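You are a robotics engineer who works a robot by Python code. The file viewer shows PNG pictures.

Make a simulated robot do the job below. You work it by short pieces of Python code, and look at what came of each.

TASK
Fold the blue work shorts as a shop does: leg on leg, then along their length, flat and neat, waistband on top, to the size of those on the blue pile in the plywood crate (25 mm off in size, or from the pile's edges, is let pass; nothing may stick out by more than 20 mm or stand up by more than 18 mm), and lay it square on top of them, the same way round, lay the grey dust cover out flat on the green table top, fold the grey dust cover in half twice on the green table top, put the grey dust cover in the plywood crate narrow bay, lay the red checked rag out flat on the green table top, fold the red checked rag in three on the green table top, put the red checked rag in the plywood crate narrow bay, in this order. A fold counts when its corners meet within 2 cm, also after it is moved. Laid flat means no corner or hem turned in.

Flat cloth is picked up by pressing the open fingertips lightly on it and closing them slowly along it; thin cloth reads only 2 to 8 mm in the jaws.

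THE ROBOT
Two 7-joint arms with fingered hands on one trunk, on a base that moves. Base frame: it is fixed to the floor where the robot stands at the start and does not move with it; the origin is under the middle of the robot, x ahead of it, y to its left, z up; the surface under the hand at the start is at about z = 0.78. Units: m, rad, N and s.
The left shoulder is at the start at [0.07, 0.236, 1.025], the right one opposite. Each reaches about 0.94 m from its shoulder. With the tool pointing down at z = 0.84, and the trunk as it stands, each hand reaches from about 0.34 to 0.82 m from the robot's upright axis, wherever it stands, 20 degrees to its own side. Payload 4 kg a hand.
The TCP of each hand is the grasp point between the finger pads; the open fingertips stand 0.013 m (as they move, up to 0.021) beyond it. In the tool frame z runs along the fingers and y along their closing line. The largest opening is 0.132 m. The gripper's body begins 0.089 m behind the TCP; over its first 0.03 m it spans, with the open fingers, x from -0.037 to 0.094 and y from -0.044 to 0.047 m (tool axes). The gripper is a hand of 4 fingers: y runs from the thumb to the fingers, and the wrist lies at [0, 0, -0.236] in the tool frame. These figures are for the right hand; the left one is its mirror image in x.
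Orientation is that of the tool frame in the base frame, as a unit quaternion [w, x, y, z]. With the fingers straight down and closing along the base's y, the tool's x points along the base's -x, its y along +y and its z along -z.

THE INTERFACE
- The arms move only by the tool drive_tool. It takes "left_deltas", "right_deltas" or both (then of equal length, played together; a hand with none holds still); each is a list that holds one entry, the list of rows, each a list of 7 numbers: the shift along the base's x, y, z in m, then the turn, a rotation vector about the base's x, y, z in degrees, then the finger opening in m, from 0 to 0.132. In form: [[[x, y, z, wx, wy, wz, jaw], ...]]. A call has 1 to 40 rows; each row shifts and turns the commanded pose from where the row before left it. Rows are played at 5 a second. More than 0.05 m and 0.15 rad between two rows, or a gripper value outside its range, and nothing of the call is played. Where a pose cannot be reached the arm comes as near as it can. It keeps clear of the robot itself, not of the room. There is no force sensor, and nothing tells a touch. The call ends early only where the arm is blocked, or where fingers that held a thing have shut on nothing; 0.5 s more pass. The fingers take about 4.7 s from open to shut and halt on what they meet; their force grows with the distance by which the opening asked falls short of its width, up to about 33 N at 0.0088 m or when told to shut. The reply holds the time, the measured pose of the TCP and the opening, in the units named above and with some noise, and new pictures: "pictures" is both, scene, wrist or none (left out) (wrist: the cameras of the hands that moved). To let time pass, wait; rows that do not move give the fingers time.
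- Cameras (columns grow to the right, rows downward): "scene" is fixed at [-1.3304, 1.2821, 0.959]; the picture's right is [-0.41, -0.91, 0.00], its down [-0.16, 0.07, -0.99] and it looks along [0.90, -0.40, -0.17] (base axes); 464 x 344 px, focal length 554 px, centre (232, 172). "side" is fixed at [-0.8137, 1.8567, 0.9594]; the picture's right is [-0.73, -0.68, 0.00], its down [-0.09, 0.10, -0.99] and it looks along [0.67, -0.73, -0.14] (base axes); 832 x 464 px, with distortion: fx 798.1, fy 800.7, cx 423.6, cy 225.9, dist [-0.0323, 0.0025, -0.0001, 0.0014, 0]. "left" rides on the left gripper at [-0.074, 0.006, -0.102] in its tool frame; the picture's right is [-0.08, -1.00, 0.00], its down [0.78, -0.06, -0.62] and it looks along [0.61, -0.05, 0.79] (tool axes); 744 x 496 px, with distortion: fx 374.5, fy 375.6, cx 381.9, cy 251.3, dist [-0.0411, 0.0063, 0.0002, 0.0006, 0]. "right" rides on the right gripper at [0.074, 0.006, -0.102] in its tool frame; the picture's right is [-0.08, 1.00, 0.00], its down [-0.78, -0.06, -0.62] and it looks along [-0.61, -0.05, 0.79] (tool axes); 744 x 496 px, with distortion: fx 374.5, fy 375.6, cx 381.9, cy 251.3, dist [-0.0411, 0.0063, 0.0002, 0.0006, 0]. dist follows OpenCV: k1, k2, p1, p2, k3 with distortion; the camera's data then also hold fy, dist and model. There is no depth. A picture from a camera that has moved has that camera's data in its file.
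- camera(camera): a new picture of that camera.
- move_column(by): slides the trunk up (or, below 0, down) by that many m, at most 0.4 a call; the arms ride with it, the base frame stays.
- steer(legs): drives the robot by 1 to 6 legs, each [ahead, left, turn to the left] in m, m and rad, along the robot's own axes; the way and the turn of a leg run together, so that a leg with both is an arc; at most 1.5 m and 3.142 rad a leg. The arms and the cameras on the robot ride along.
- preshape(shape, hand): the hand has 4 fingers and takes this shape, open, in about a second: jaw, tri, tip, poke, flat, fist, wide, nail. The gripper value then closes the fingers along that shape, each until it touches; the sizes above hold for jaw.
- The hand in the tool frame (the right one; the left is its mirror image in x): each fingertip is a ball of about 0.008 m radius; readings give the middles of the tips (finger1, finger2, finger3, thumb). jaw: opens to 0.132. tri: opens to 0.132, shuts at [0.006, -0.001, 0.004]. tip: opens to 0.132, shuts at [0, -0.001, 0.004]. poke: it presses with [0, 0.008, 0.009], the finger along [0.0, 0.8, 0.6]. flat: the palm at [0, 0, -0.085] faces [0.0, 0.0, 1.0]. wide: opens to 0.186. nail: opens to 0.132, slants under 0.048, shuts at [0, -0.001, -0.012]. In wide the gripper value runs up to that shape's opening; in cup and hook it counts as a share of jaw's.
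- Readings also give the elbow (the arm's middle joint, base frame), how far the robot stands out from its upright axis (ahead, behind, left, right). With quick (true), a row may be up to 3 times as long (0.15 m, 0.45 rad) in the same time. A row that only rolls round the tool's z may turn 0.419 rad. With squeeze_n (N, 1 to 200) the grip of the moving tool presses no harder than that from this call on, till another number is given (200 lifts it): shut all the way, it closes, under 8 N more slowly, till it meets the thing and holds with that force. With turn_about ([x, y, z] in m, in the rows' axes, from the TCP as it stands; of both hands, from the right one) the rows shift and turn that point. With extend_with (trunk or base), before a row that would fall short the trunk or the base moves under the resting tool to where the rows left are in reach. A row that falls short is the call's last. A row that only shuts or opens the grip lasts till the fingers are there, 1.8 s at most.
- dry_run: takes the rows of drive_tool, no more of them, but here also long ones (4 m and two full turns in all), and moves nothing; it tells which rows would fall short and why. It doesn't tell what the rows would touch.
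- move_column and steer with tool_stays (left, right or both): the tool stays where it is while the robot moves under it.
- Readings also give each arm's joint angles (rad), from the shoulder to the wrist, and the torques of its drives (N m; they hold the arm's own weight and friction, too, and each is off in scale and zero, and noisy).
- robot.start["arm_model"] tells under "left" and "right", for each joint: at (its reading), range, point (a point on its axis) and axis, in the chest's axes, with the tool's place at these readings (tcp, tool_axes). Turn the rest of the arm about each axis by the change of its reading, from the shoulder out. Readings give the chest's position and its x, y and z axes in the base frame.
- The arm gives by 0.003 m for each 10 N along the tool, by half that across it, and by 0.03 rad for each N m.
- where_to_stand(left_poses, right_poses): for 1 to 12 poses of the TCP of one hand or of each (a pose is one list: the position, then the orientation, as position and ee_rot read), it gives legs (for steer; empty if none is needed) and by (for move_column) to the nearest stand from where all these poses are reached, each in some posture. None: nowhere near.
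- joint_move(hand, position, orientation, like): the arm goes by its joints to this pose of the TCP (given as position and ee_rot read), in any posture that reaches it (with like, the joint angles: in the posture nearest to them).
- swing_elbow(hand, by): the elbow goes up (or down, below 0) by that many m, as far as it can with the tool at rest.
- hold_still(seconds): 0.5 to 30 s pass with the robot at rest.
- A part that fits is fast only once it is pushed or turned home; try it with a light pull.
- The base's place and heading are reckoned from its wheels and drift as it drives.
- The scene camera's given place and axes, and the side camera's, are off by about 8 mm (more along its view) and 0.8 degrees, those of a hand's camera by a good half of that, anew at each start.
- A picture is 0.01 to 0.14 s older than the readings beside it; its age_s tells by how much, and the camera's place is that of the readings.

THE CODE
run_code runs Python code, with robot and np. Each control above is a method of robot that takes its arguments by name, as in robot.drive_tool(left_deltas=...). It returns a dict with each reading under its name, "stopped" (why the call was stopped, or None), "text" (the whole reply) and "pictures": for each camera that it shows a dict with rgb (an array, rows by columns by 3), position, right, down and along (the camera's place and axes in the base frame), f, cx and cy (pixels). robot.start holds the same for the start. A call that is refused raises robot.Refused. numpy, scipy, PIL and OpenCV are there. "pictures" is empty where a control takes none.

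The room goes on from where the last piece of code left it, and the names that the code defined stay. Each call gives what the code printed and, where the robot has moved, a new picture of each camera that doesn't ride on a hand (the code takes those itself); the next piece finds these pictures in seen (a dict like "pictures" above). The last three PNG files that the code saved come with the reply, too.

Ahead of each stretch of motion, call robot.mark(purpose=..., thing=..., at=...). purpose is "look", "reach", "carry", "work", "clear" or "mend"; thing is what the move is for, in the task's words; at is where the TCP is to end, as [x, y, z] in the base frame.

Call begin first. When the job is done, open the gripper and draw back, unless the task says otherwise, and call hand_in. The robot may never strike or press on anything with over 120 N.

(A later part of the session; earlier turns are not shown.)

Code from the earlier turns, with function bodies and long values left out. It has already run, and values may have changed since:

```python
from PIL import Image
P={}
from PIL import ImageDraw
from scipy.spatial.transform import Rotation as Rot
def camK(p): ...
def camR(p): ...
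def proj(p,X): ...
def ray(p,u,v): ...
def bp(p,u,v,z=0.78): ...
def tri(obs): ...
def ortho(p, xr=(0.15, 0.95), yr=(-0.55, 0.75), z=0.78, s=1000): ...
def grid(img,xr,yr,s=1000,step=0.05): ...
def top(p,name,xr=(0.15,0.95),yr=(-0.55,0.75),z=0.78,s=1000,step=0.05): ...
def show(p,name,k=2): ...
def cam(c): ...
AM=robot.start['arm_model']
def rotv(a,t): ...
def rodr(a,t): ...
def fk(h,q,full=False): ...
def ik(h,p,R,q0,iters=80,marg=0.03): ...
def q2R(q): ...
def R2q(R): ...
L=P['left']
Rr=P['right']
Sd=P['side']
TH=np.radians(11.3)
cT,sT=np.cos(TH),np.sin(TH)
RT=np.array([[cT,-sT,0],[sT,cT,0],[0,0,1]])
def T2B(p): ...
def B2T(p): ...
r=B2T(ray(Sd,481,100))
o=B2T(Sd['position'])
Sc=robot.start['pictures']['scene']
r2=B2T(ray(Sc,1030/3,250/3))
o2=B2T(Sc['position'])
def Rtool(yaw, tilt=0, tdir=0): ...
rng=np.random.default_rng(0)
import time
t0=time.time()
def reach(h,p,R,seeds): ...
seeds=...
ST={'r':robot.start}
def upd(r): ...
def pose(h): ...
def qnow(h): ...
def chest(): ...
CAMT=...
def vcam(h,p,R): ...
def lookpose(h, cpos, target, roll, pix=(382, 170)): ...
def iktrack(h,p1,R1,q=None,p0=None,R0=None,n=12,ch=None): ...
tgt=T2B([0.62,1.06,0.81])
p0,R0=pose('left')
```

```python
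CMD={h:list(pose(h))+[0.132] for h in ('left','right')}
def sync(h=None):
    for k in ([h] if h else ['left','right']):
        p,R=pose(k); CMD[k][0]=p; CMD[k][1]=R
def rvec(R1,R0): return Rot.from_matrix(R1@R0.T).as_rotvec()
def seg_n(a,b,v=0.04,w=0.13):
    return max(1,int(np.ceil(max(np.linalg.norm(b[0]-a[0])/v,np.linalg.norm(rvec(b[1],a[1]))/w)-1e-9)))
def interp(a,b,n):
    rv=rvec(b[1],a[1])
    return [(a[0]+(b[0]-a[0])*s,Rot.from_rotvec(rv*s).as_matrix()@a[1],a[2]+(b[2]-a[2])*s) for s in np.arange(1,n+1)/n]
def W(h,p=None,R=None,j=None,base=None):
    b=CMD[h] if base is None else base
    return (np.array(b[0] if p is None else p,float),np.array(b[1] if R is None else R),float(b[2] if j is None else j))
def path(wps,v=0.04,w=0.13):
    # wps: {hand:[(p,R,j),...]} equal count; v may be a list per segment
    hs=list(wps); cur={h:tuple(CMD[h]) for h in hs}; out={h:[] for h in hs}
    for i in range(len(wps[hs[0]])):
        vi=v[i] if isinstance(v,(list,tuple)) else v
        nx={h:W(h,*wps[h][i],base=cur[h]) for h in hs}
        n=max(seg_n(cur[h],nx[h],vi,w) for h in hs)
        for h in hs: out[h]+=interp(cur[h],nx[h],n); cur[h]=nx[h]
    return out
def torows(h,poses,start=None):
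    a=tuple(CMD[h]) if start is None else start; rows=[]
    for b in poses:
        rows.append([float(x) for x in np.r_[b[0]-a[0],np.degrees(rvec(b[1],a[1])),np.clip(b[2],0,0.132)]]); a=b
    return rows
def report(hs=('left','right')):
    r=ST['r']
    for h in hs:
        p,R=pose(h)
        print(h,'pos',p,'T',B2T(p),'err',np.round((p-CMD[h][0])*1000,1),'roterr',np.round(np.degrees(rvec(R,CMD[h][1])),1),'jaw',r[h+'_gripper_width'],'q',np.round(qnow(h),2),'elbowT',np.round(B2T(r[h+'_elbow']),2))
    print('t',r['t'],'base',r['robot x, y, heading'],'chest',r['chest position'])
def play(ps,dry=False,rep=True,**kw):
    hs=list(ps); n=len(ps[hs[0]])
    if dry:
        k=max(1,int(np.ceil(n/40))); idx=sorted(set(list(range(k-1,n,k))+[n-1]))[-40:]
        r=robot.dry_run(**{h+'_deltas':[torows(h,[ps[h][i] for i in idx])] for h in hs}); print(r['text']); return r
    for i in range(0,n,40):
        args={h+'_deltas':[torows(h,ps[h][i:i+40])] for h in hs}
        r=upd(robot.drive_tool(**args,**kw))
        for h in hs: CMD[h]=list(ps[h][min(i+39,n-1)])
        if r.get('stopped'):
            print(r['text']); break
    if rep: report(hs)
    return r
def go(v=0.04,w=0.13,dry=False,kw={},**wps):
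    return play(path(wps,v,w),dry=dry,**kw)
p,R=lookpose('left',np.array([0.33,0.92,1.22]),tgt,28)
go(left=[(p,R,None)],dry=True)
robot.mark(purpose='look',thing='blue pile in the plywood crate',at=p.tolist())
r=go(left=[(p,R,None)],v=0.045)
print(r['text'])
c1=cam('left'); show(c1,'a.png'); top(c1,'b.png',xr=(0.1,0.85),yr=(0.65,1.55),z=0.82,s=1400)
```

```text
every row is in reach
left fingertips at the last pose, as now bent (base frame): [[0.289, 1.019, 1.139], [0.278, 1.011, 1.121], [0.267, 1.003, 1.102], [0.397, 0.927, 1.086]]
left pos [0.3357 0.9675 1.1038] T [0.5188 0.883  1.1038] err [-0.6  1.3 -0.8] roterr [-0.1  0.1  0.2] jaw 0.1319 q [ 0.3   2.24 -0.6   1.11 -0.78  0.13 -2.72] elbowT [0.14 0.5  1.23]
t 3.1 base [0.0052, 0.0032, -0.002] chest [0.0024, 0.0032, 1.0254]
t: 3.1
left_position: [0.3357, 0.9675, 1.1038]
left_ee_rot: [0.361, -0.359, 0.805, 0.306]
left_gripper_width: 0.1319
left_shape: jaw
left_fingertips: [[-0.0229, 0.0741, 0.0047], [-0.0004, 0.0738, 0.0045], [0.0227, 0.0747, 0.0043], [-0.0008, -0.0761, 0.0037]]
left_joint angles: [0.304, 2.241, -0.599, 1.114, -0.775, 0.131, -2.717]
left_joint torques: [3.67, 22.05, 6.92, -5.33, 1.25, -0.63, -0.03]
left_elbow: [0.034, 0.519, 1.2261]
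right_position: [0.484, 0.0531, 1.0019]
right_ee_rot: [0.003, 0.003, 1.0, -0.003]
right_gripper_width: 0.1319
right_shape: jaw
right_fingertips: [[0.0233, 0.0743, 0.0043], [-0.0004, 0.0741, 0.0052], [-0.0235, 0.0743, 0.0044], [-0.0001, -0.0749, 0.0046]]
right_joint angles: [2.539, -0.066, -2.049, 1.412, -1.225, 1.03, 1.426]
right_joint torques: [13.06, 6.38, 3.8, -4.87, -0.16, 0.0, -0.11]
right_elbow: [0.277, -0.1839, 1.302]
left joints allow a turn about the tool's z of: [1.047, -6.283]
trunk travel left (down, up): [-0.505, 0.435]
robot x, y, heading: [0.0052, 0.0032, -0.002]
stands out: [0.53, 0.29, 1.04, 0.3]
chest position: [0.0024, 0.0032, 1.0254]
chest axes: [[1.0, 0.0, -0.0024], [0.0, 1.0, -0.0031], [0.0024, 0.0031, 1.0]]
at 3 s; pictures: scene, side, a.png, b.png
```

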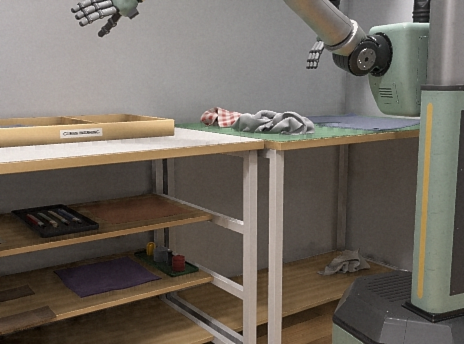

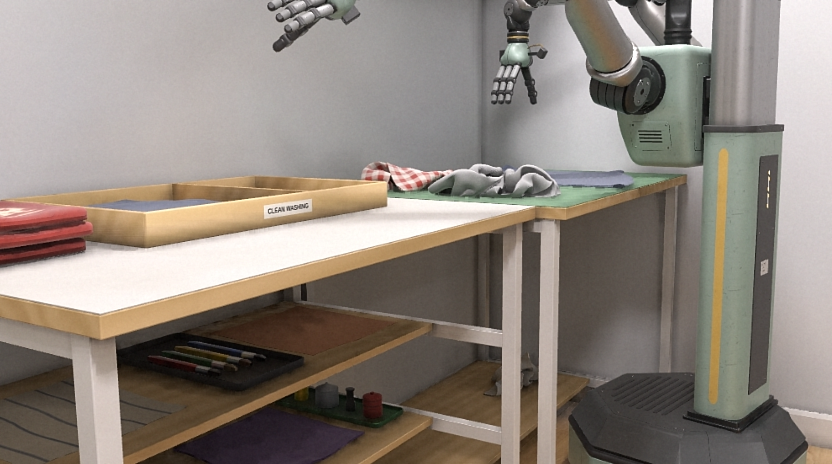

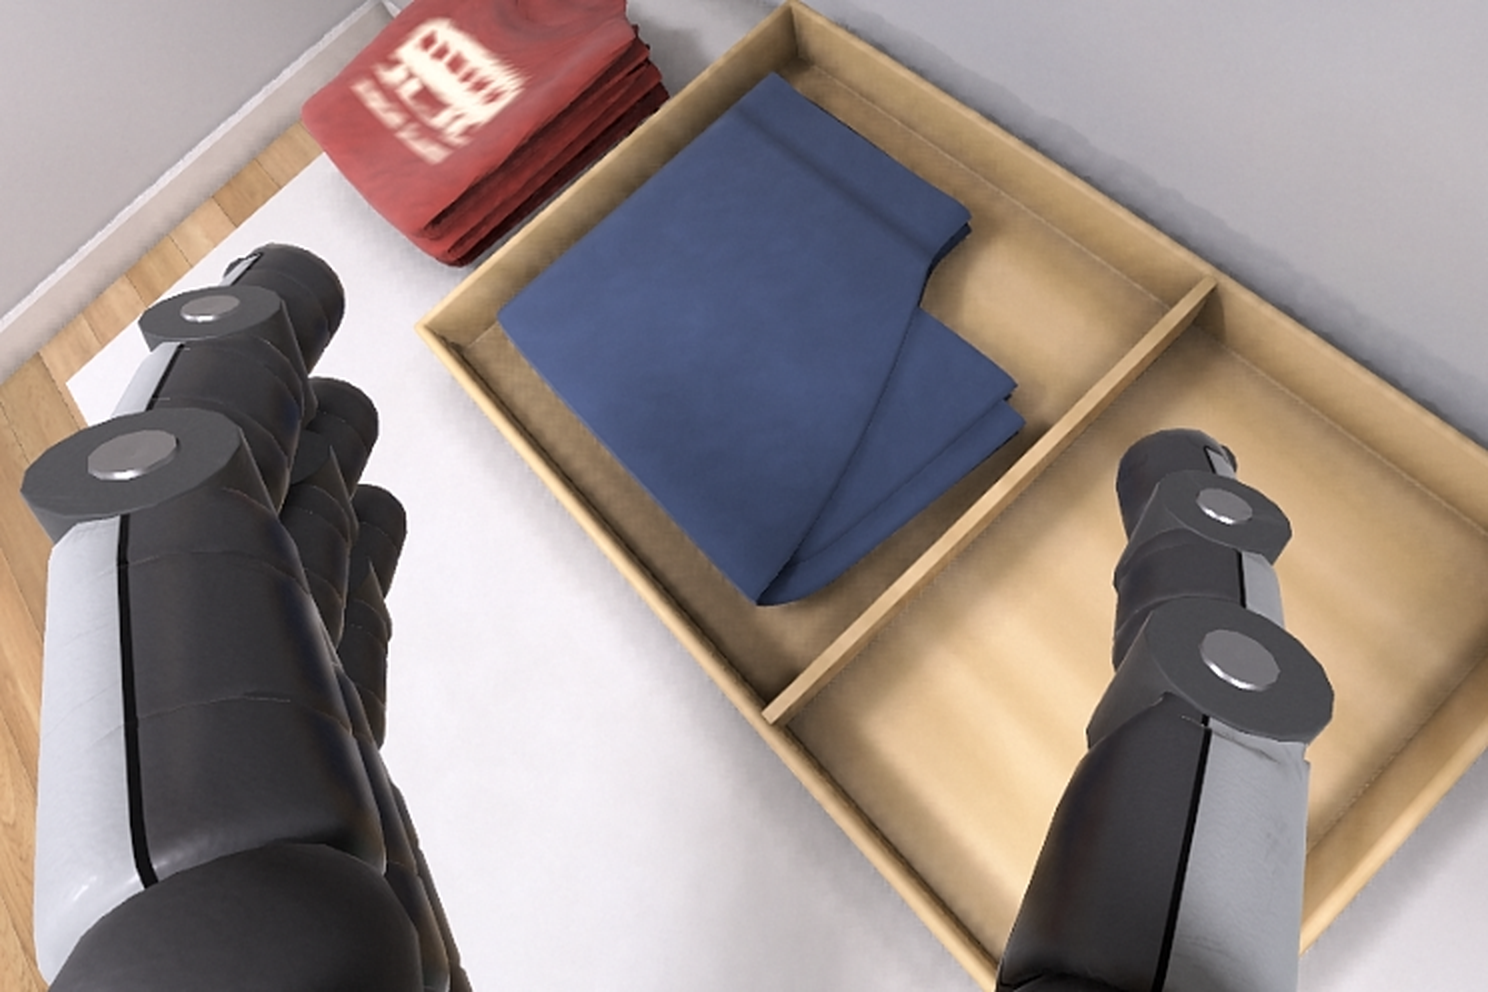

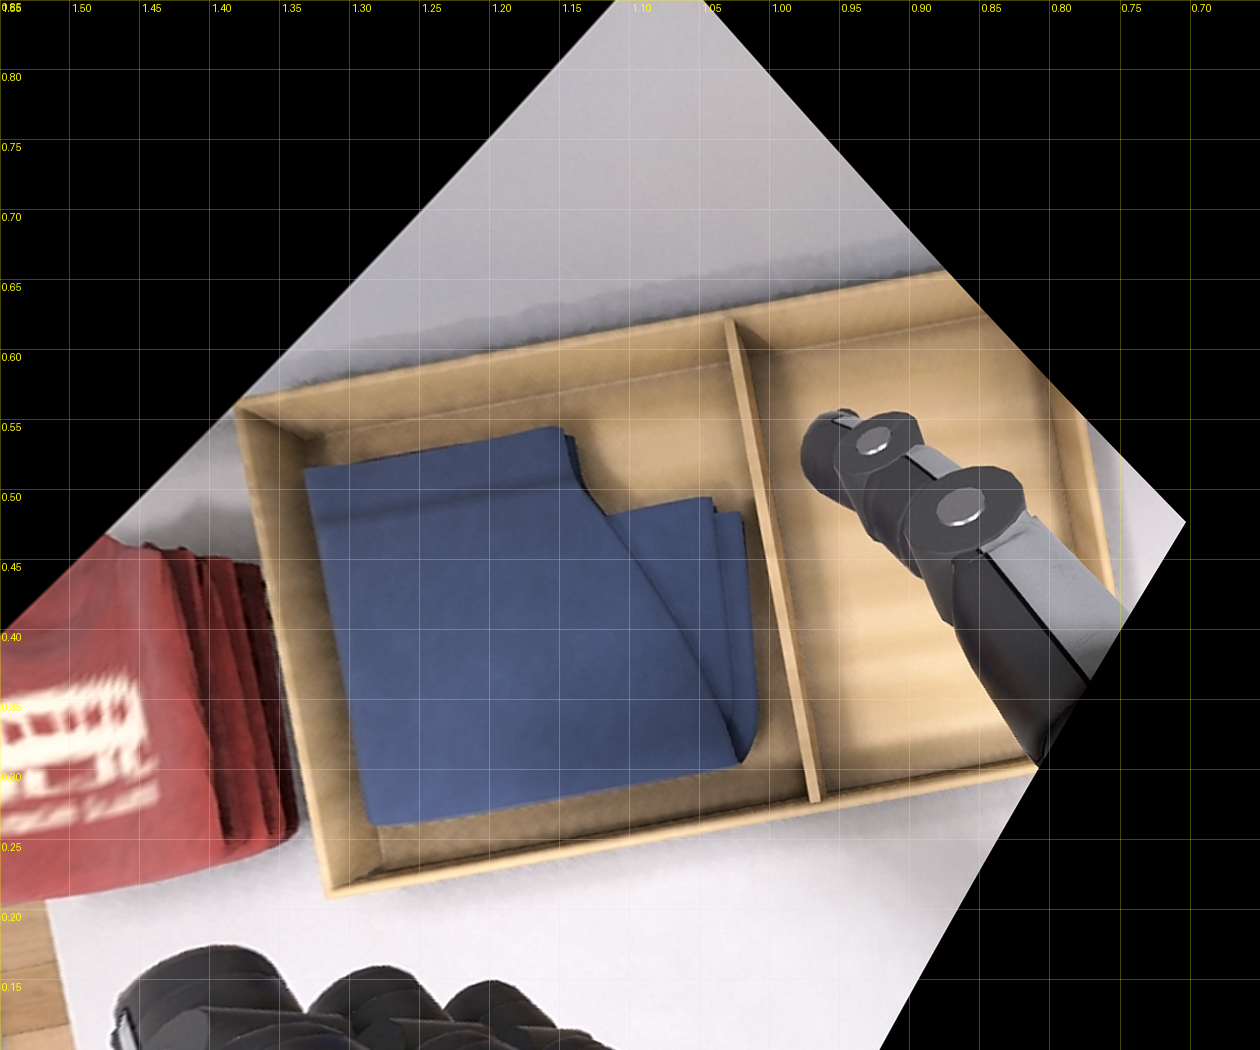

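```python
def avg(c,n=4):
    ps=[cam(c) for _ in range(n)]; p=dict(ps[-1]); p['rgb']=np.mean([q['rgb'] for q in ps],0).round().astype(np.uint8); return p
def crop(p,name,box,k=4,gain=1.0,ticks=20):
    a=np.clip(p['rgb'].astype(float)*gain,0,255).astype(np.uint8)
    im=Image.fromarray(a).crop(box); im=im.resize((im.width*k,im.height*k),Image.BICUBIC); d=ImageDraw.Draw(im)
    for u in range(int(np.ceil(box[0]/ticks))*ticks,box[2],ticks):
        x=(u-box[0]+.5)*k; d.line([(x,0),(x,8)],fill=(255,255,0)); d.text((x+2,8),str(u),fill=(255,255,0))
    for v in range(int(np.ceil(box[1]/ticks))*ticks,box[3],ticks):
        y=(v-box[1]+.5)*k; d.line([(0,y),(8,y)],fill=(255,255,0)); d.text((10,y-5),str(v),fill=(255,255,0))
    im.save(name)
c1=avg('left'); s1=avg('side',6)
crop(c1,'a.png',(200,0,620,380),3,1.3)
crop(s1,'b.png',(0,150,400,270),4)
crop(s1,'c.png',(350,140,700,230),4,1.2)
```

```text
at 3 s; pictures: a.png, b.png, c.png
```

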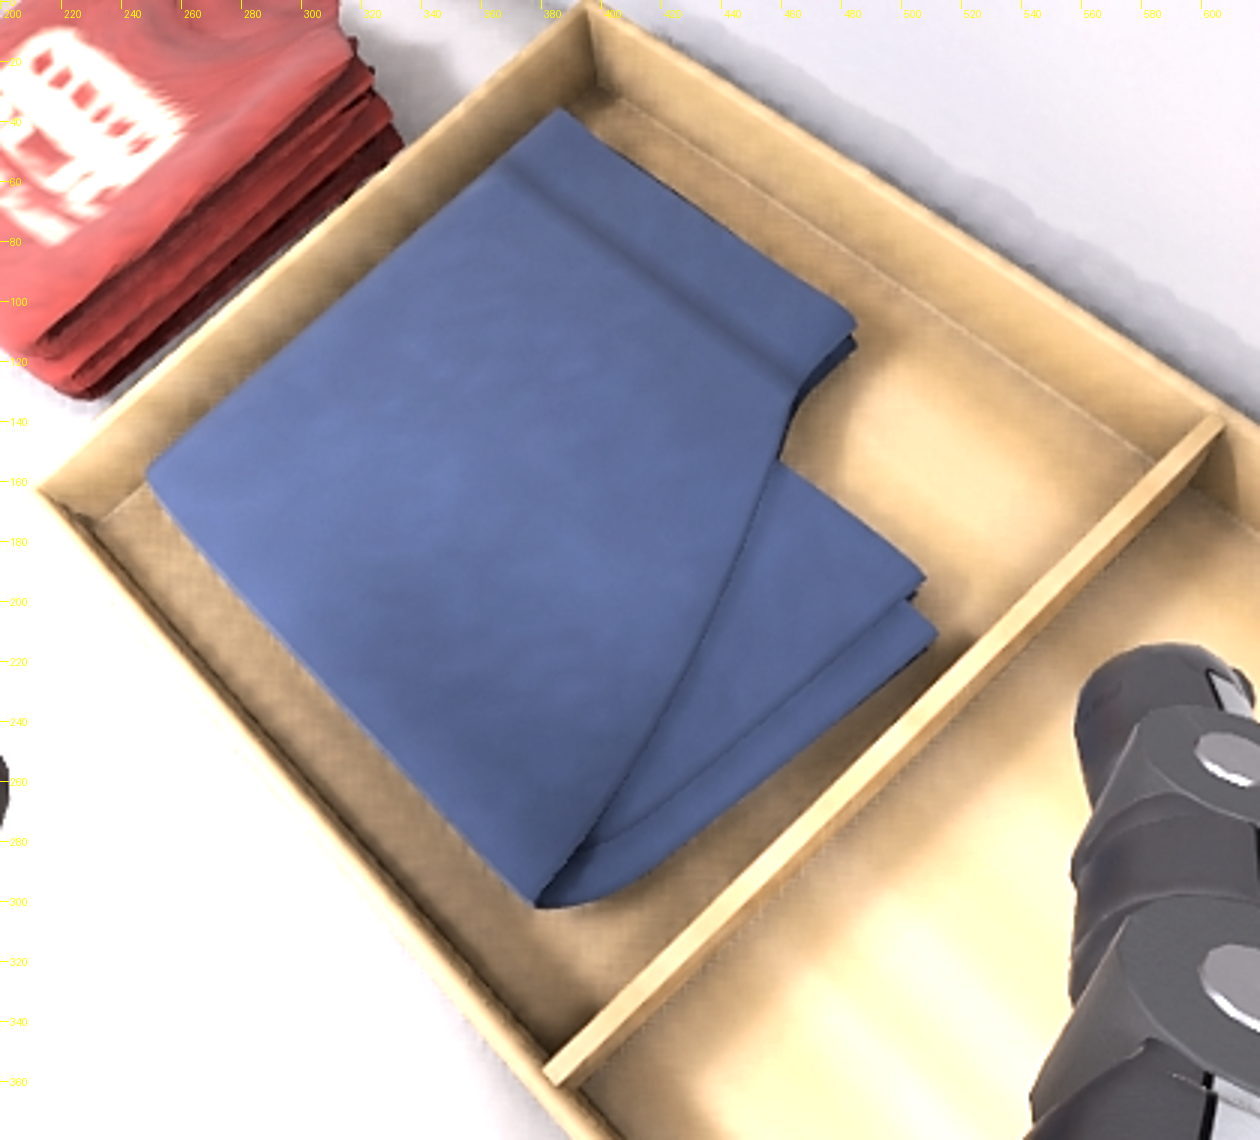

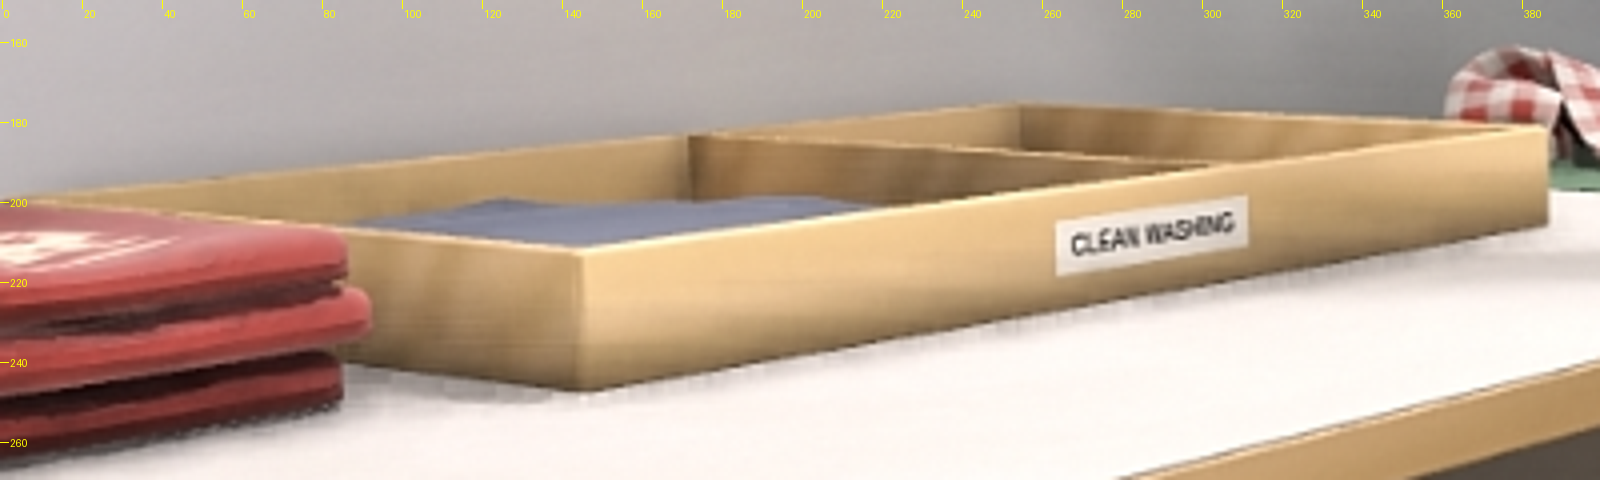

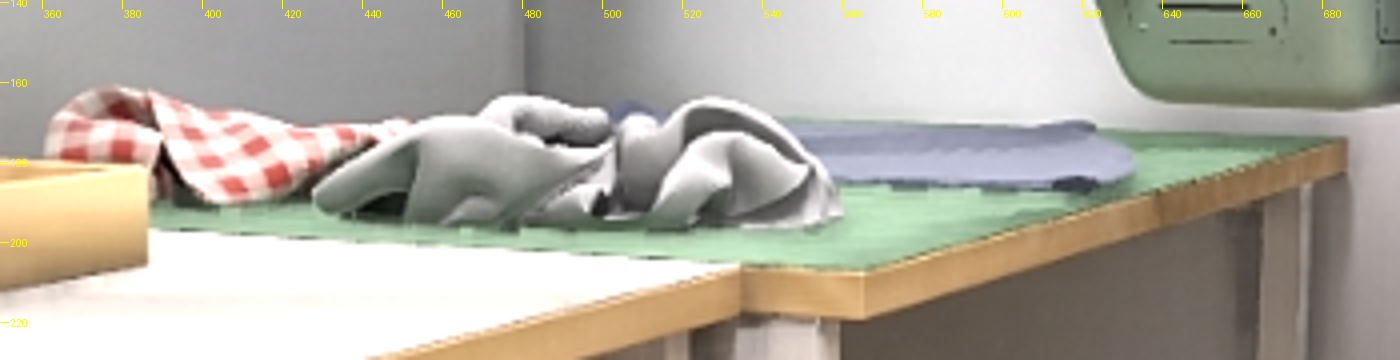

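```python
def cp(box,k,x,y): return (box[0]+x/k-.5,box[1]+y/k-.5)
A=lambda x,y:cp((200,0),3,x,y); Bq=lambda x,y:cp((0,150),4,x,y)
for n,a,b in [('crate NL top',A(35,490),Bq(582,253)),('div far',A(1210,417),Bq(690,136)),('div near',A(545,1075),Bq(1222,167)),('waist corner',A(857,324),Bq(500,199)),('hem corner',A(925,577),Bq(775,197))]:
    X,e=tri([(c1,*a),(s1,*b)]); print(n,X,B2T(X),e)
for z in (0.81,0.82):
  print(z)
  for n,a in dict(wl=A(560,108),wr=A(857,324),fl=A(145,475),fr=A(538,907),hem=A(925,577),hem2=A(938,632)).items():
    print(n,B2T(bp(c1,*a,z)))
def orthoT(p,ur,vr,z=0.78,s=1000):
    q=dict(p); q['position']=B2T(p['position'])
    for k in ('right','down','along'): q[k]=B2T(p[k])
    return ortho(q,ur,vr,z,s)
def topT(p,name,ur=(0.1,0.9),vr=(-0.55,0.55),z=0.78,s=1300,step=0.05,gain=1.0):
    a=orthoT(p,ur,vr,z,s); a=np.clip(a.astype(float)*gain,0,255).astype(np.uint8)
    grid(a,ur,vr,s,step).save(name)
topT(c1,'a.png',(0.4,0.9),(0.6,1.35),z=0.835,s=1600)
r0=avg('right'); 
a=orthoT(r0,(0.1,0.9),(-0.55,0.55),s=1300); b=orthoT(P['left'],(0.1,0.9),(-0.55,0.55),s=1300)
m=np.where(a.sum(2,keepdims=True)>0,a,b); grid(m,(0.1,0.9),(-0.55,0.55),1300).save('b.png')
crop(P['left'],'c.png',(580,20,744,320),4,1.3)
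```

```text
crate NL top [0.2157 1.311  0.8242] [0.4684 1.2433 0.8242] [array([-0.4, -1.9]), array([1.7, 0.9])]
div far [0.621  1.0347 0.8236] [0.8117 0.893  0.8236] [array([ 0.2, -3.8]), array([2. , 1.1])]
div near [0.2801 0.9716 0.8277] [0.465  0.8978 0.8277] [array([ 0.5, -4.4]), array([ 2.6, -0. ])]
waist corner [0.558  1.165  0.8047] [0.7755 1.0331 0.8047] [array([-0.2, -5.9]), array([3.5, 2.3])]
hem corner [0.5068 1.054  0.802 ] [0.7035 0.9343 0.802 ] [array([-0. , -5.9]), array([3.5, 1.5])]
0.81
wl [0.7724 1.215  0.81  ]
wr [0.7653 1.0243 0.81  ]
fl [0.5073 1.2173 0.81  ]
fr [0.4996 0.9431 0.81  ]
hem [0.694  0.9275 0.81  ]
hem2 [0.6797 0.909  0.81  ]
0.82
wl [0.7658 1.2058 0.82  ]
wr [0.7589 1.0198 0.82  ]
fl [0.5072 1.208  0.82  ]
fr [0.4997 0.9405 0.82  ]
hem [0.6893 0.9253 0.82  ]
hem2 [0.6754 0.9073 0.82  ]
at 3 s; pictures: a.png, b.png, c.png
```

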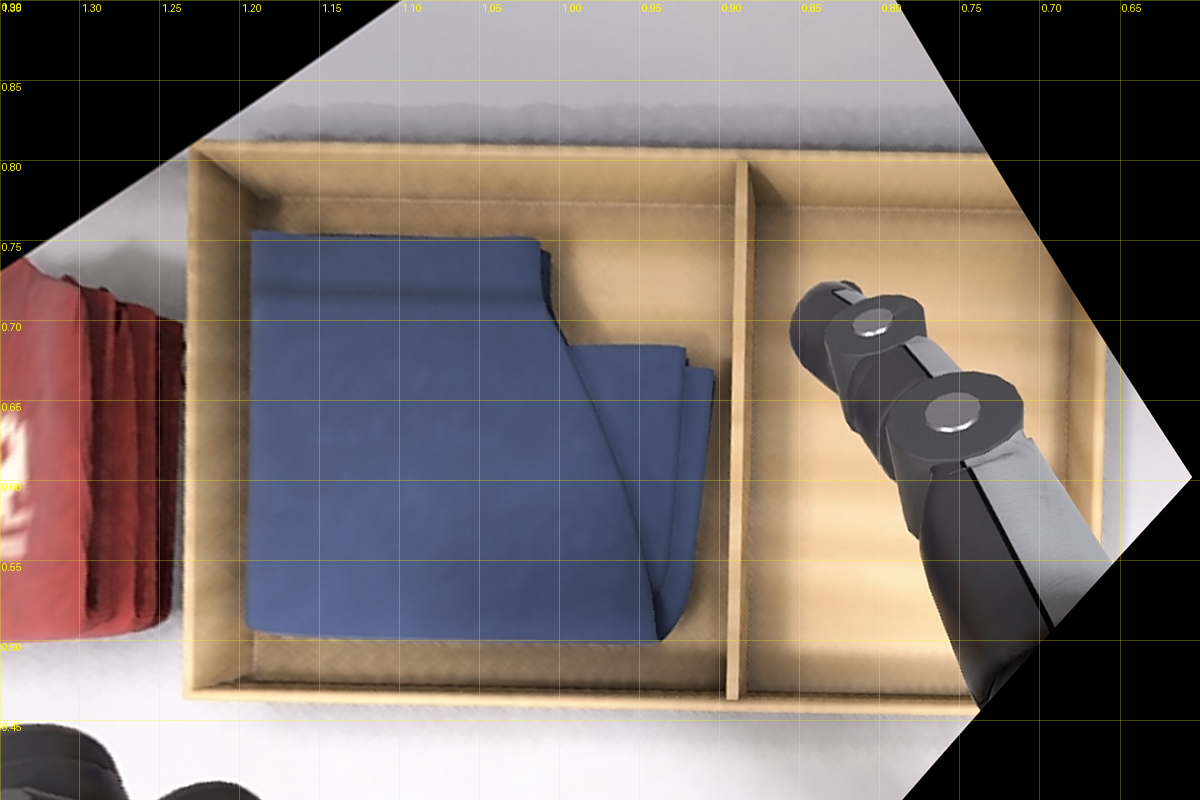

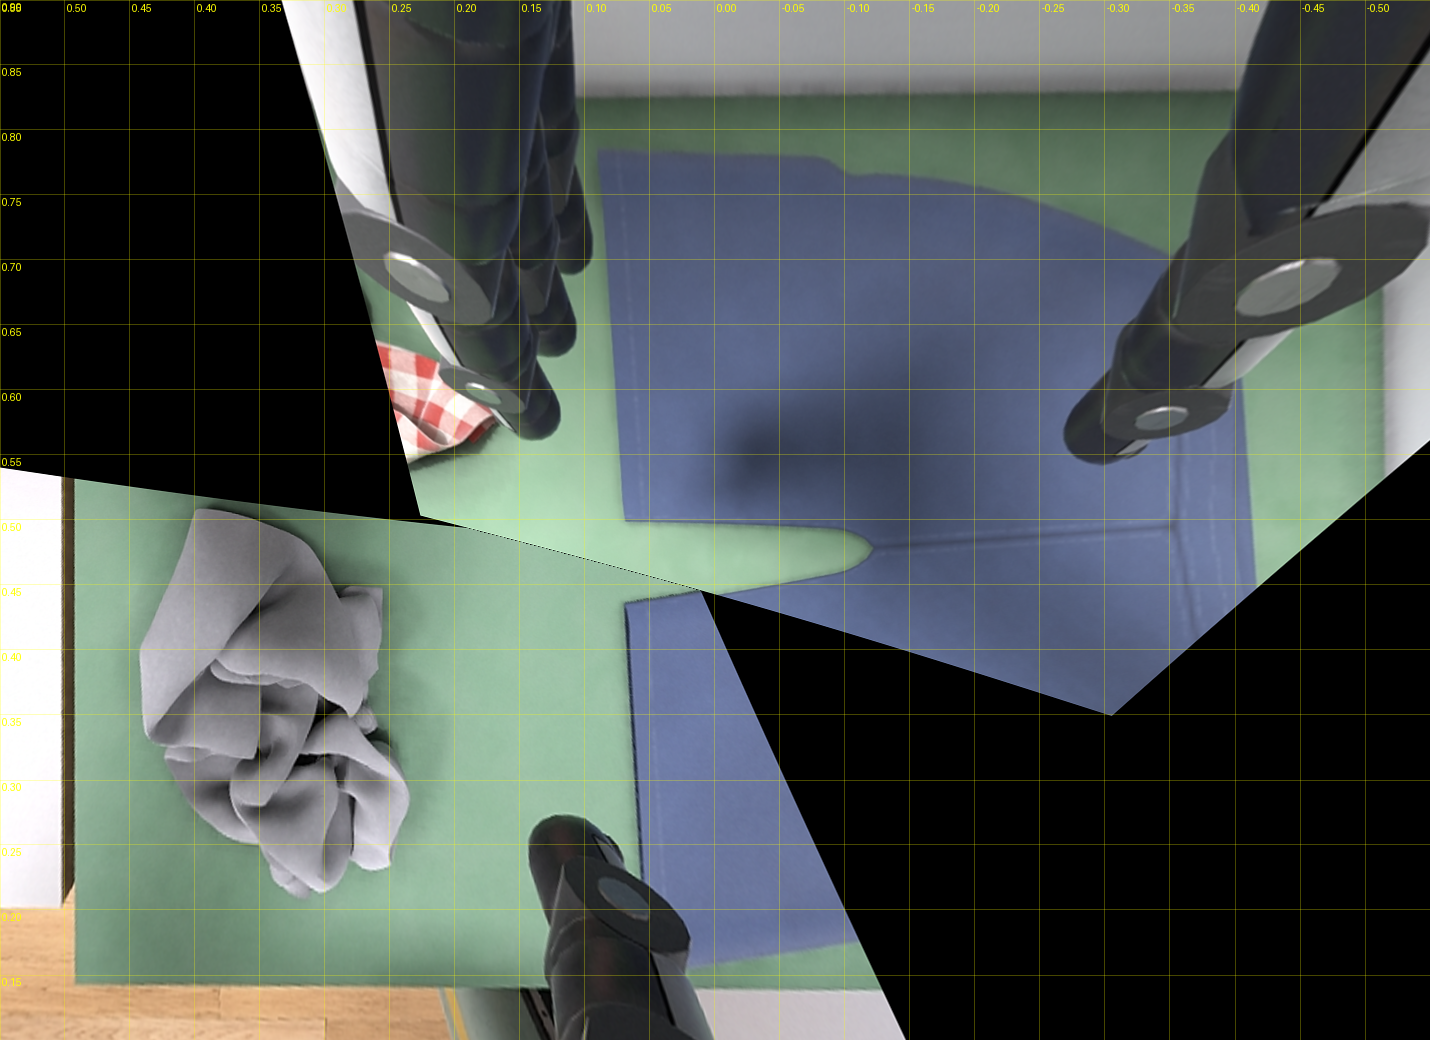

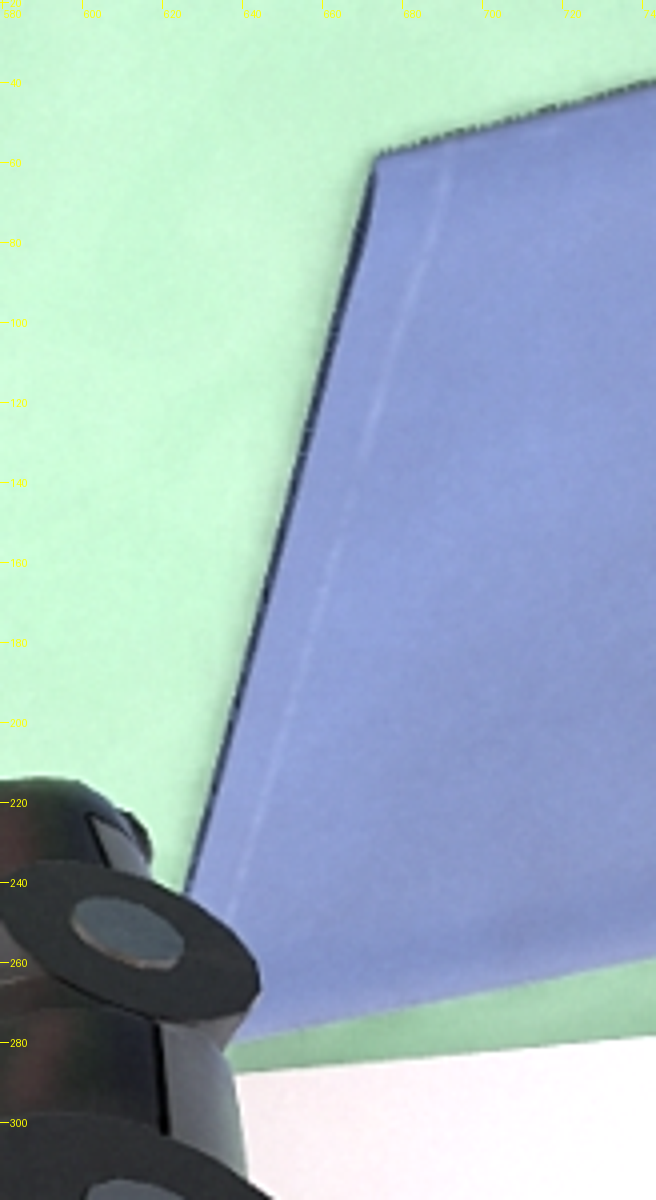

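```python
def RT_(yaw,tilt=0,tdir=0): return Rtool(yaw+11.3,tilt,tdir+11.3)
Rg=RT_(184)
gl=T2B([0.757,0.052,0.793]); gr=T2B([0.672,-0.36,0.793])
print(gl,gr)
up=lambda p,h: np.asarray(p,float)+[0,0,h]
ps=path(dict(left=[(T2B([0.60,0.40,1.02]),RT_(150),0.08),(up(gl,0.10)-[0.02,0,0],Rg,0.045),(gl,None,None)],
             right=[(T2B([0.56,-0.22,0.97]),RT_(135),0.08),(up(gr,0.10)-[0.02,0,0],Rg,0.045),(gr,None,None)]))
r=play(ps,dry=True)
print(robot.where_to_stand(left_poses=[list(gl)+R2q(Rg)],right_poses=[list(gr)+R2q(Rg)]))
for h in ps:
    q=qnow(h); c,Rc=chest()
    for i,(p,R,j) in enumerate(ps[h]):
        q,e=ik(h,Rc.T@(p-c),Rc.T@R,q)
        if i%4==0 or i==len(ps[h])-1: print(h,i,np.round(q,2),round(e,4),np.round(B2T(fk(h,q,True)[2][3]+c),2))
```

```text
[0.7321 0.1993 0.793 ] [ 0.7295 -0.2213  0.793 ]
left hand would fall short: row 12, 13, 17, 18, 19, 20, 21, 22, 23 (row 12: joint 2, 5 at its end (1 is at the shoulder); short by 0.01 m and 0.017 rad; the last pose is in reach with the trunk moved by 0.05 m; with extend_with the robot looks for a place from which the rows are in reach)
right hand would fall short: row 22, 23 (row 22: joint 3, 5 at its end (1 is at the shoulder); short by 0.01 m and 0.035 rad; another posture of the arm reaches the last pose; with extend_with the robot looks for a place from which the rows are in reach)
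left fingertips at the last pose, as now bent (base frame): [[0.654, 0.202, 0.789], [0.66, 0.18, 0.789], [0.666, 0.158, 0.789], [0.804, 0.219, 0.79]]
right fingertips at the last pose, as now bent (base frame): [[0.663, -0.264, 0.789], [0.657, -0.241, 0.789], [0.65, -0.219, 0.789], [0.8, -0.202, 0.79]]
{'stopped': None, 'text': 'legs: [[0.075, 0.0, 0.0]]\nby: 0.0', 'legs': [[0.075, 0.0, 0.0]], 'by': 0.0, 'pictures': {}}
left 0 [ 0.25  2.27 -0.53  1.18 -0.87  0.14 -2.63] 0.0002 [0.14 0.49 1.24]
left 4 [ 0.03  2.39 -0.25  1.29 -1.2   0.34 -2.31] 0.0001 [0.19 0.45 1.27]
left 8 [-0.22  2.49 -0.01  1.27 -1.4   0.67 -2.08] 0.0001 [0.25 0.41 1.29]
left 12 [-0.38  2.54  0.2   1.3  -1.44  0.93 -1.78] 0.0145 [0.29 0.38 1.28]
left 16 [-0.66  2.54  0.66  1.32 -1.44  0.74 -1.22] 0.0215 [0.35 0.36 1.25]
left 20 [-0.99  2.54  1.13  1.31 -1.44  0.45 -0.75] 0.0628 [0.4  0.34 1.18]
left 24 [-1.12  2.54  1.26  1.37 -1.44  0.32 -0.55] 0.1148 [0.42 0.33 1.15]
left 25 [-1.12  2.54  1.03  1.42 -1.1   0.35 -0.45] 0.1072 [0.42 0.34 1.14]
right 0 [ 2.54 -0.06 -2.09  1.41 -1.2   1.03  1.34] 0.0001 [ 0.24 -0.24  1.3 ]
right 4 [ 2.55 -0.   -2.24  1.44 -1.08  1.05  0.99] 0.0001 [ 0.23 -0.26  1.3 ]
right 8 [ 2.55  0.03 -2.4   1.43 -0.96  1.07  0.64] 0.0001 [ 0.23 -0.27  1.3 ]
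right 12 [ 2.52  0.04 -2.54  1.37 -0.9   1.09  0.24] 0.0002 [ 0.24 -0.28  1.29]
right 16 [ 2.35  0.07 -2.54  1.16 -1.09  1.05 -0.38] 0.0002 [ 0.28 -0.3   1.25]
right 20 [ 2.09  0.02 -2.54  0.68 -1.44  1.04 -1.2 ] 0.001 [ 0.33 -0.29  1.18]
right 24 [ 1.89  0.02 -2.54  0.52 -1.33  0.97 -1.37] 0.0075 [ 0.36 -0.3   1.11]
right 25 [ 1.83  0.02 -2.54  0.5  -1.27  0.95 -1.33] 0.0076 [ 0.36 -0.3   1.09]
at 3 s; pictures: scene, side
```

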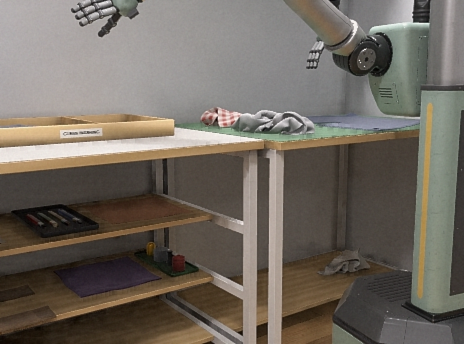

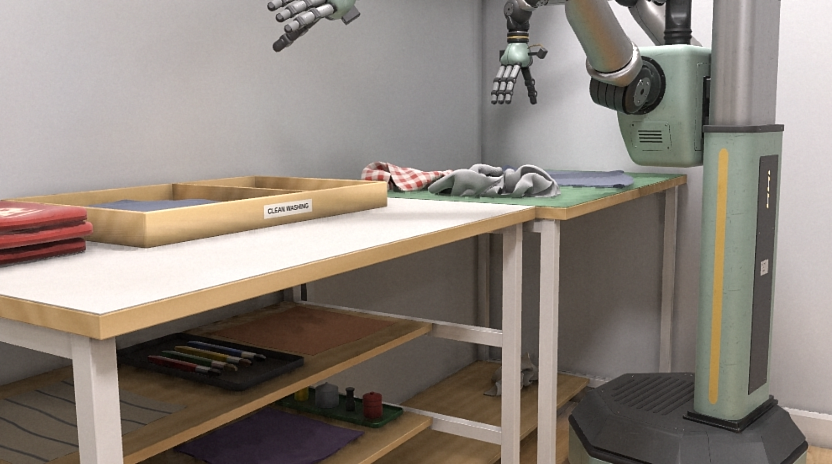

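```python
def margin(h,q):
    rg=AM[h]['rg']; return np.minimum(q-rg[:,0],rg[:,1]-q)
def ik_opt(h,p,R,q0,it=25):
    q,e=ik(h,p,R,q0)
    if e>2e-3: return q,e
    rg=AM[h]['rg']
    for k in range(it):
        pc,Rc,pts,ax=fk(h,q,True); J=np.vstack([np.cross(ax,pc-pts).T,0.3*ax.T])
        n=np.linalg.svd(J)[2][-1]
        g=np.exp(-(q-rg[:,0])*4)-np.exp(-(rg[:,1]-q)*4)
        s=np.clip(n@g*0.6,-0.15,0.15)
        if abs(s)<0.004: break
        q2,e2=ik(h,p,R,q+s*n,iters=15)
        if e2>2e-3: break
        q,e=q2,e2
    return q,e
def sols(h,p,R,n=14):
    rg=AM[h]['rg']; out=[]
    for i in range(n):
        q0=rng.uniform(rg[:,0]*0.8,rg[:,1]*0.8); q,e=ik_opt(h,p,R,q0)
        if e<2e-3 and not any(np.abs(q-o).max()<0.25 for o in out): out.append(q)
    return sorted(out,key=lambda q:-margin(h,q).min())
for upz in (0.05,0.15,0.25):
    c=np.array([0.003,0.002,1.025+upz])
    for h,g in (('left',gl),('right',gr),('left',np.array([0.42,0.04,0.80])),('right',np.array([0.5,-0.3,0.95]))):
        print(upz,h,g)
        for q in sols(h,g-c,Rg,10)[:3]:
            print('   ',np.round(q,2),round(margin(h,q).min(),2),'elbow',np.round(fk(h,q,True)[2][3]+c,2))
```

```text
0.05 left [0.7321 0.1993 0.793 ]
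    [ 1.1  -0.07  0.2   0.79 -0.6  -1.94 -2.34] 0.06 elbow [0.39 0.22 0.95]
0.05 right [ 0.7295 -0.2213  0.793 ]
    [ 1.33  0.06  0.21  0.31 -1.21 -1.77 -2.31] 0.23 elbow [ 0.41 -0.26  1.02]
    [ 1.16 -0.   -0.34  0.68  0.92 -1.96  2.14] 0.05 elbow [ 0.4  -0.22  0.96]
0.05 left [0.42 0.04 0.8 ]
    [ 2.12  0.25 -2.07  2.07 -1.02  0.31  0.47] 0.45 elbow [0.37 0.29 1.24]
0.05 right [ 0.5  -0.3   0.95]
    [ 2.51  0.73 -2.35  1.84 -1.35  0.61 -0.93] 0.12 elbow [ 0.25 -0.45  1.28]
    [-0.53  2.49  0.63  1.87 -1.19  0.68 -0.88] 0.08 elbow [ 0.24 -0.43  1.31]
0.15 left [0.7321 0.1993 0.793 ]
    [ 1.14 -0.13 -0.06  0.42  0.88 -1.57  2.68] 0.27 elbow [0.4  0.19 1.06]
0.15 right [ 0.7295 -0.2213  0.793 ]
    [ 1.02 -0.05 -0.13  0.65  0.66 -1.7   2.33] 0.31 elbow [ 0.38 -0.21  1.02]
0.15 left [0.42 0.04 0.8 ]
    [ 1.83  0.23 -2.09  1.98 -1.05  0.06  0.4 ] 0.41 elbow [0.41 0.29 1.25]
0.15 right [ 0.5  -0.3   0.95]
    [ 2.26  0.83 -2.26  1.91 -1.28  0.38 -0.86] 0.18 elbow [ 0.28 -0.47  1.32]
    [-0.73  2.42  0.63  1.94 -1.07  0.45 -0.8 ] 0.14 elbow [ 0.27 -0.45  1.36]
    [ 2.42 -0.37  2.5   1.97  0.79  0.53 -0.13] 0.03 elbow [ 0.31 -0.13  1.41]
0.25 left [0.7321 0.1993 0.793 ]
    [ 1.07 -0.02 -0.06  0.28 -0.19 -1.35 -2.64] 0.24 elbow [0.39 0.23 1.14]
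0.25 right [ 0.7295 -0.2213  0.793 ]
    [ 1.04 -0.06  0.03  0.34  0.29 -1.38  2.62] 0.31 elbow [ 0.39 -0.22  1.13]
    [ 1.12  0.04 -0.12  0.19 -0.44 -1.28 -2.97] 0.03 elbow [ 0.4  -0.24  1.15]
0.25 left [0.42 0.04 0.8 ]
    [ 1.55  0.22 -2.09  1.81 -1.06 -0.13  0.26] 0.41 elbow [0.42 0.28 1.25]
    [ 0.07 -0.02 -0.54  1.88  0.07 -1.95 -2.4 ] 0.05 elbow [0.12 0.21 0.93]
0.25 right [ 0.5  -0.3   0.95]
    [ 1.97  0.87 -2.18  1.88 -1.22  0.16 -0.87] 0.25 elbow [ 0.3  -0.48  1.35]
    [-0.94  2.43  0.59  1.92 -0.93  0.27 -0.78] 0.14 elbow [ 0.31 -0.45  1.42]
    [ 2.18 -0.37  2.5   1.93  0.76  0.32 -0.12] 0.03 elbow [ 0.36 -0.13  1.44]
at 3 s; pictures: none, as the robot has not moved
```

```python
qn=np.array([1.6,0.2,-1.9,1.0,-1.2,0.2,0.0])
for dx in (0,0.04):
  for upz in (0.1,0.15,0.2,0.25):
    c=np.array([0.003+dx,0.002,1.025+upz])
    for h,g in (('left',gl),('right',gr)):
        for dz in (0,0.08):
            q,e=ik_opt(h,g+[-dz*0.3,0,dz]-c,Rg,qn)
            print(dx,upz,h,dz,np.round(q,2),round(e,4),round(margin(h,q).min(),2),np.round(B2T(fk(h,q,True)[2][3]+c),2))
```

```text
0 0.1 left 0 [ 1.65 -0.03 -2.54  0.43 -1.12  0.89 -0.67] 0.0045 0.03 [0.45 0.12 1.13]
0 0.1 left 0.08 [ 1.87  0.08 -2.42  0.72 -1.22  0.81 -0.65] 0.0001 0.15 [0.45 0.16 1.21]
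0 0.1 right 0 [ 1.65  0.01 -2.54  0.42 -1.13  0.89 -1.24] 0.0024 0.03 [ 0.37 -0.3   1.13]
0 0.1 right 0.08 [ 1.88  0.13 -2.4   0.75 -1.24  0.77 -1.22] 0.0001 0.17 [ 0.35 -0.33  1.21]
0 0.15 left 0 [ 1.56 -0.03 -2.54  0.39 -1.04  0.85 -0.62] 0.0067 0.03 [0.45 0.12 1.15]
0 0.15 left 0.08 [ 1.78  0.1  -2.35  0.7  -1.2   0.71 -0.64] 0.0002 0.21 [0.46 0.16 1.23]
0 0.15 right 0 [ 1.56  0.   -2.54  0.39 -1.05  0.85 -1.2 ] 0.0044 0.03 [ 0.37 -0.3   1.15]
0 0.15 right 0.08 [ 1.79  0.15 -2.34  0.74 -1.2   0.68 -1.21] 0.0002 0.23 [ 0.35 -0.34  1.23]
0 0.2 left 0 [ 1.47 -0.03 -2.54  0.35 -0.95  0.81 -0.58] 0.0119 0.03 [0.44 0.12 1.17]
0 0.2 left 0.08 [ 1.68  0.09 -2.33  0.64 -1.16  0.65 -0.65] 0.0001 0.24 [0.46 0.16 1.24]
0 0.2 right 0 [ 1.47 -0.   -2.54  0.35 -0.96  0.81 -1.15] 0.0095 0.03 [ 0.36 -0.29  1.17]
0 0.2 right 0.08 [ 1.69  0.15 -2.31  0.68 -1.17  0.62 -1.21] 0.0003 0.26 [ 0.36 -0.34  1.24]
0 0.25 left 0 [ 1.38 -0.03 -2.54  0.31 -0.87  0.76 -0.54] 0.0202 0.03 [0.44 0.12 1.19]
0 0.25 left 0.08 [ 1.57  0.05 -2.36  0.54 -1.09  0.66 -0.65] 0.0002 0.21 [0.46 0.14 1.25]
0 0.25 right 0 [ 1.38 -0.   -2.54  0.31 -0.87  0.77 -1.11] 0.0177 0.03 [ 0.36 -0.29  1.18]
0 0.25 right 0.08 [ 1.58  0.11 -2.32  0.58 -1.11  0.61 -1.22] 0.0003 0.25 [ 0.36 -0.33  1.26]
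0.04 0.1 left 0 [ 1.75  0.18 -2.25  0.84 -1.19  0.56 -0.6 ] 0.0 0.28 [0.5  0.18 1.17]
0.04 0.1 left 0.08 [ 1.96  0.25 -2.27  1.08 -1.21  0.61 -0.5 ] 0.0001 0.26 [0.48 0.21 1.24]
0.04 0.1 right 0 [ 1.76  0.23 -2.25  0.87 -1.18  0.54 -1.15] 0.0001 0.29 [ 0.39 -0.37  1.17]
0.04 0.1 right 0.08 [ 1.97  0.3  -2.28  1.1  -1.22  0.59 -1.07] 0.0002 0.25 [ 0.36 -0.39  1.24]
0.04 0.15 left 0 [ 1.64  0.16 -2.21  0.76 -1.16  0.5  -0.63] 0.0002 0.31 [0.5  0.17 1.18]
0.04 0.15 left 0.08 [ 1.86  0.27 -2.23  1.07 -1.18  0.52 -0.5 ] 0.0003 0.28 [0.49 0.21 1.25]
0.04 0.15 right 0 [ 1.65  0.22 -2.22  0.8  -1.15  0.48 -1.18] 0.0001 0.31 [ 0.39 -0.37  1.19]
0.04 0.15 right 0.08 [ 1.86  0.32 -2.23  1.09 -1.19  0.5  -1.06] 0.0002 0.28 [ 0.37 -0.4   1.25]
0.04 0.2 left 0 [ 1.53  0.12 -2.22  0.63 -1.12  0.48 -0.66] 0.0002 0.35 [0.5  0.16 1.19]
0.04 0.2 left 0.08 [ 1.75  0.27 -2.18  1.02 -1.16  0.44 -0.52] 0.0001 0.31 [0.5  0.21 1.27]
0.04 0.2 right 0 [ 1.54  0.18 -2.2   0.67 -1.11  0.46 -1.22] 0.0001 0.35 [ 0.39 -0.35  1.2 ]
0.04 0.2 right 0.08 [ 1.76  0.32 -2.2   1.05 -1.15  0.43 -1.07] 0.0001 0.31 [ 0.37 -0.4   1.27]
0.04 0.25 left 0 [ 1.42  0.04 -2.36  0.48 -0.99  0.59 -0.62] 0.0002 0.21 [0.49 0.13 1.2 ]
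0.04 0.25 left 0.08 [ 1.63  0.26 -2.14  0.94 -1.14  0.37 -0.56] 0.0001 0.33 [0.5  0.2  1.28]
0.04 0.25 right 0 [ 1.43  0.1  -2.3   0.51 -1.02  0.54 -1.21] 0.0002 0.26 [ 0.4  -0.33  1.21]
0.04 0.25 right 0.08 [ 1.64  0.31 -2.16  0.97 -1.13  0.37 -1.11] 0.0 0.34 [ 0.38 -0.4   1.28]
at 3 s; pictures: none, as the robot has not moved
```

```python
c=np.array([0.003+0.045,0.072,1.025+0.16])
pl=T2B([0.70,0.06,0.93])
q1,e=ik_opt('left',pl-c,Rg,qn); print(q1,e)
q0=qnow('left')
for s in np.linspace(0,1,11):
    p,R,pts,ax=fk('left',q0+(q1-q0)*s,True); print(round(s,1),B2T(p+c),R[:,2],'elbow',np.round(B2T(pts[3]+c),2),'wrist',np.round(B2T(pts[5]+c),2))
```

```text
[ 1.9993  0.2136 -2.2183  1.2852 -1.1541  0.5549 -0.2529] 2.1160010110463526e-05
0.0 [0.5738 0.9396 1.2693] [ 0.3645  0.7526 -0.5485] elbow [0.19 0.56 1.39] wrist [0.45 0.78 1.4 ]
0.1 [0.5697 0.9263 1.1019] [ 0.3815  0.5658 -0.731 ] elbow [0.19 0.6  1.32] wrist [0.46 0.81 1.27]
0.2 [0.5987 0.8525 0.9567] [ 0.4171  0.3247 -0.8489] elbow [0.22 0.62 1.25] wrist [0.49 0.8  1.16]
0.3 [0.6454 0.7339 0.8521] [ 0.4355  0.0652 -0.8978] elbow [0.26 0.62 1.19] wrist [0.54 0.74 1.06]
0.4 [0.6923 0.5905 0.7939] [ 0.4096 -0.1744 -0.8954] elbow [0.31 0.6  1.15] wrist [0.61 0.65 1.01]
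0.5 [0.7253 0.4426 0.777 ] [ 0.3313 -0.3592 -0.8725] elbow [0.37 0.56 1.13] wrist [0.67 0.54 0.98]
0.6 [0.7382 0.3079 0.7895] [ 0.2144 -0.463  -0.8601] elbow [0.43 0.51 1.14] wrist [0.71 0.43 0.99]
0.7 [0.7331 0.1988 0.8175] [ 0.0901 -0.472  -0.877 ] elbow [0.47 0.46 1.16] wrist [0.73 0.31 1.02]
0.8 [0.7185 0.1217 0.8514] [-0.0041 -0.3868 -0.9222] elbow [0.5  0.39 1.2 ] wrist [0.74 0.21 1.07]
0.9 [0.7049 0.077  0.8878] [-0.038  -0.2212 -0.9745] elbow [0.51 0.33 1.26] wrist [0.72 0.13 1.12]
1.0 [0.7  0.06 0.93] [-0.  0. -1.] elbow [0.5  0.26 1.31] wrist [0.7  0.06 1.17]
at 3 s; pictures: none, as the robot has not moved
```

```python
pl=T2B([0.66,0.08,1.03])
q1,e=ik_opt('left',pl-c,Rg,qn); print(q1,e)
robot.mark(purpose='reach',thing='blue work shorts, far leg',at=gl.tolist())
r=upd(robot.move_column(by=0.16)); sync(); report()
r=upd(robot.steer(legs=[[0.045,0.07,0]])); sync(); report()
try:
    r=upd(robot.joint_move(hand='left',position=pl.tolist(),orientation=R2q(Rg),like=q1.tolist())); sync(); report(); print(r['text'][:300])
except robot.Refused as ex: print('refused',ex)
cl=cam('left'); cr=cam('right'); topT(cl,'a.png'); topT(cr,'b.png')
```

```text
[ 2.2645  0.279  -2.2517  1.4908 -1.1737  0.6981 -0.183 ] 0.00017544916725339708
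left pos [0.3365 0.9673 1.2633] T [0.5195 0.8826 1.2633] err [0. 0. 0.] roterr [0. 0. 0.] jaw 0.1319 q [ 0.3   2.24 -0.6   1.12 -0.77  0.13 -2.72] elbowT [0.13 0.5  1.39]
right pos [0.4847 0.0533 1.1606] T [ 0.4857 -0.0427  1.1606] err [0. 0. 0.] roterr [0. 0. 0.] jaw 0.1319 q [ 2.54 -0.07 -2.05  1.41 -1.22  1.03  1.43] elbowT [ 0.24 -0.23  1.46]
t 5.6 base [0.0052, 0.0032, -0.002] chest [0.0029, 0.0035, 1.1852]
left pos [0.3827 1.0384 1.2632] T [0.5788 0.9433 1.2632] err [0. 0. 0.] roterr [0. 0. 0.] jaw 0.1319 q [ 0.31  2.24 -0.6   1.12 -0.77  0.13 -2.72] elbowT [0.19 0.56 1.39]
right pos [0.5303 0.1241 1.1612] T [0.5443 0.0178 1.1612] err [0. 0. 0.] roterr [0. 0. 0.] jaw 0.1319 q [ 2.54 -0.06 -2.05  1.42 -1.23  1.03  1.43] elbowT [ 0.29 -0.18  1.46]
t 7.2 base [0.0459, 0.0671, 0.0] chest [0.0489, 0.0753, 1.1855]
refused it found no way there; nothing moved
at 7 s; pictures: scene, side, a.png, b.png
```

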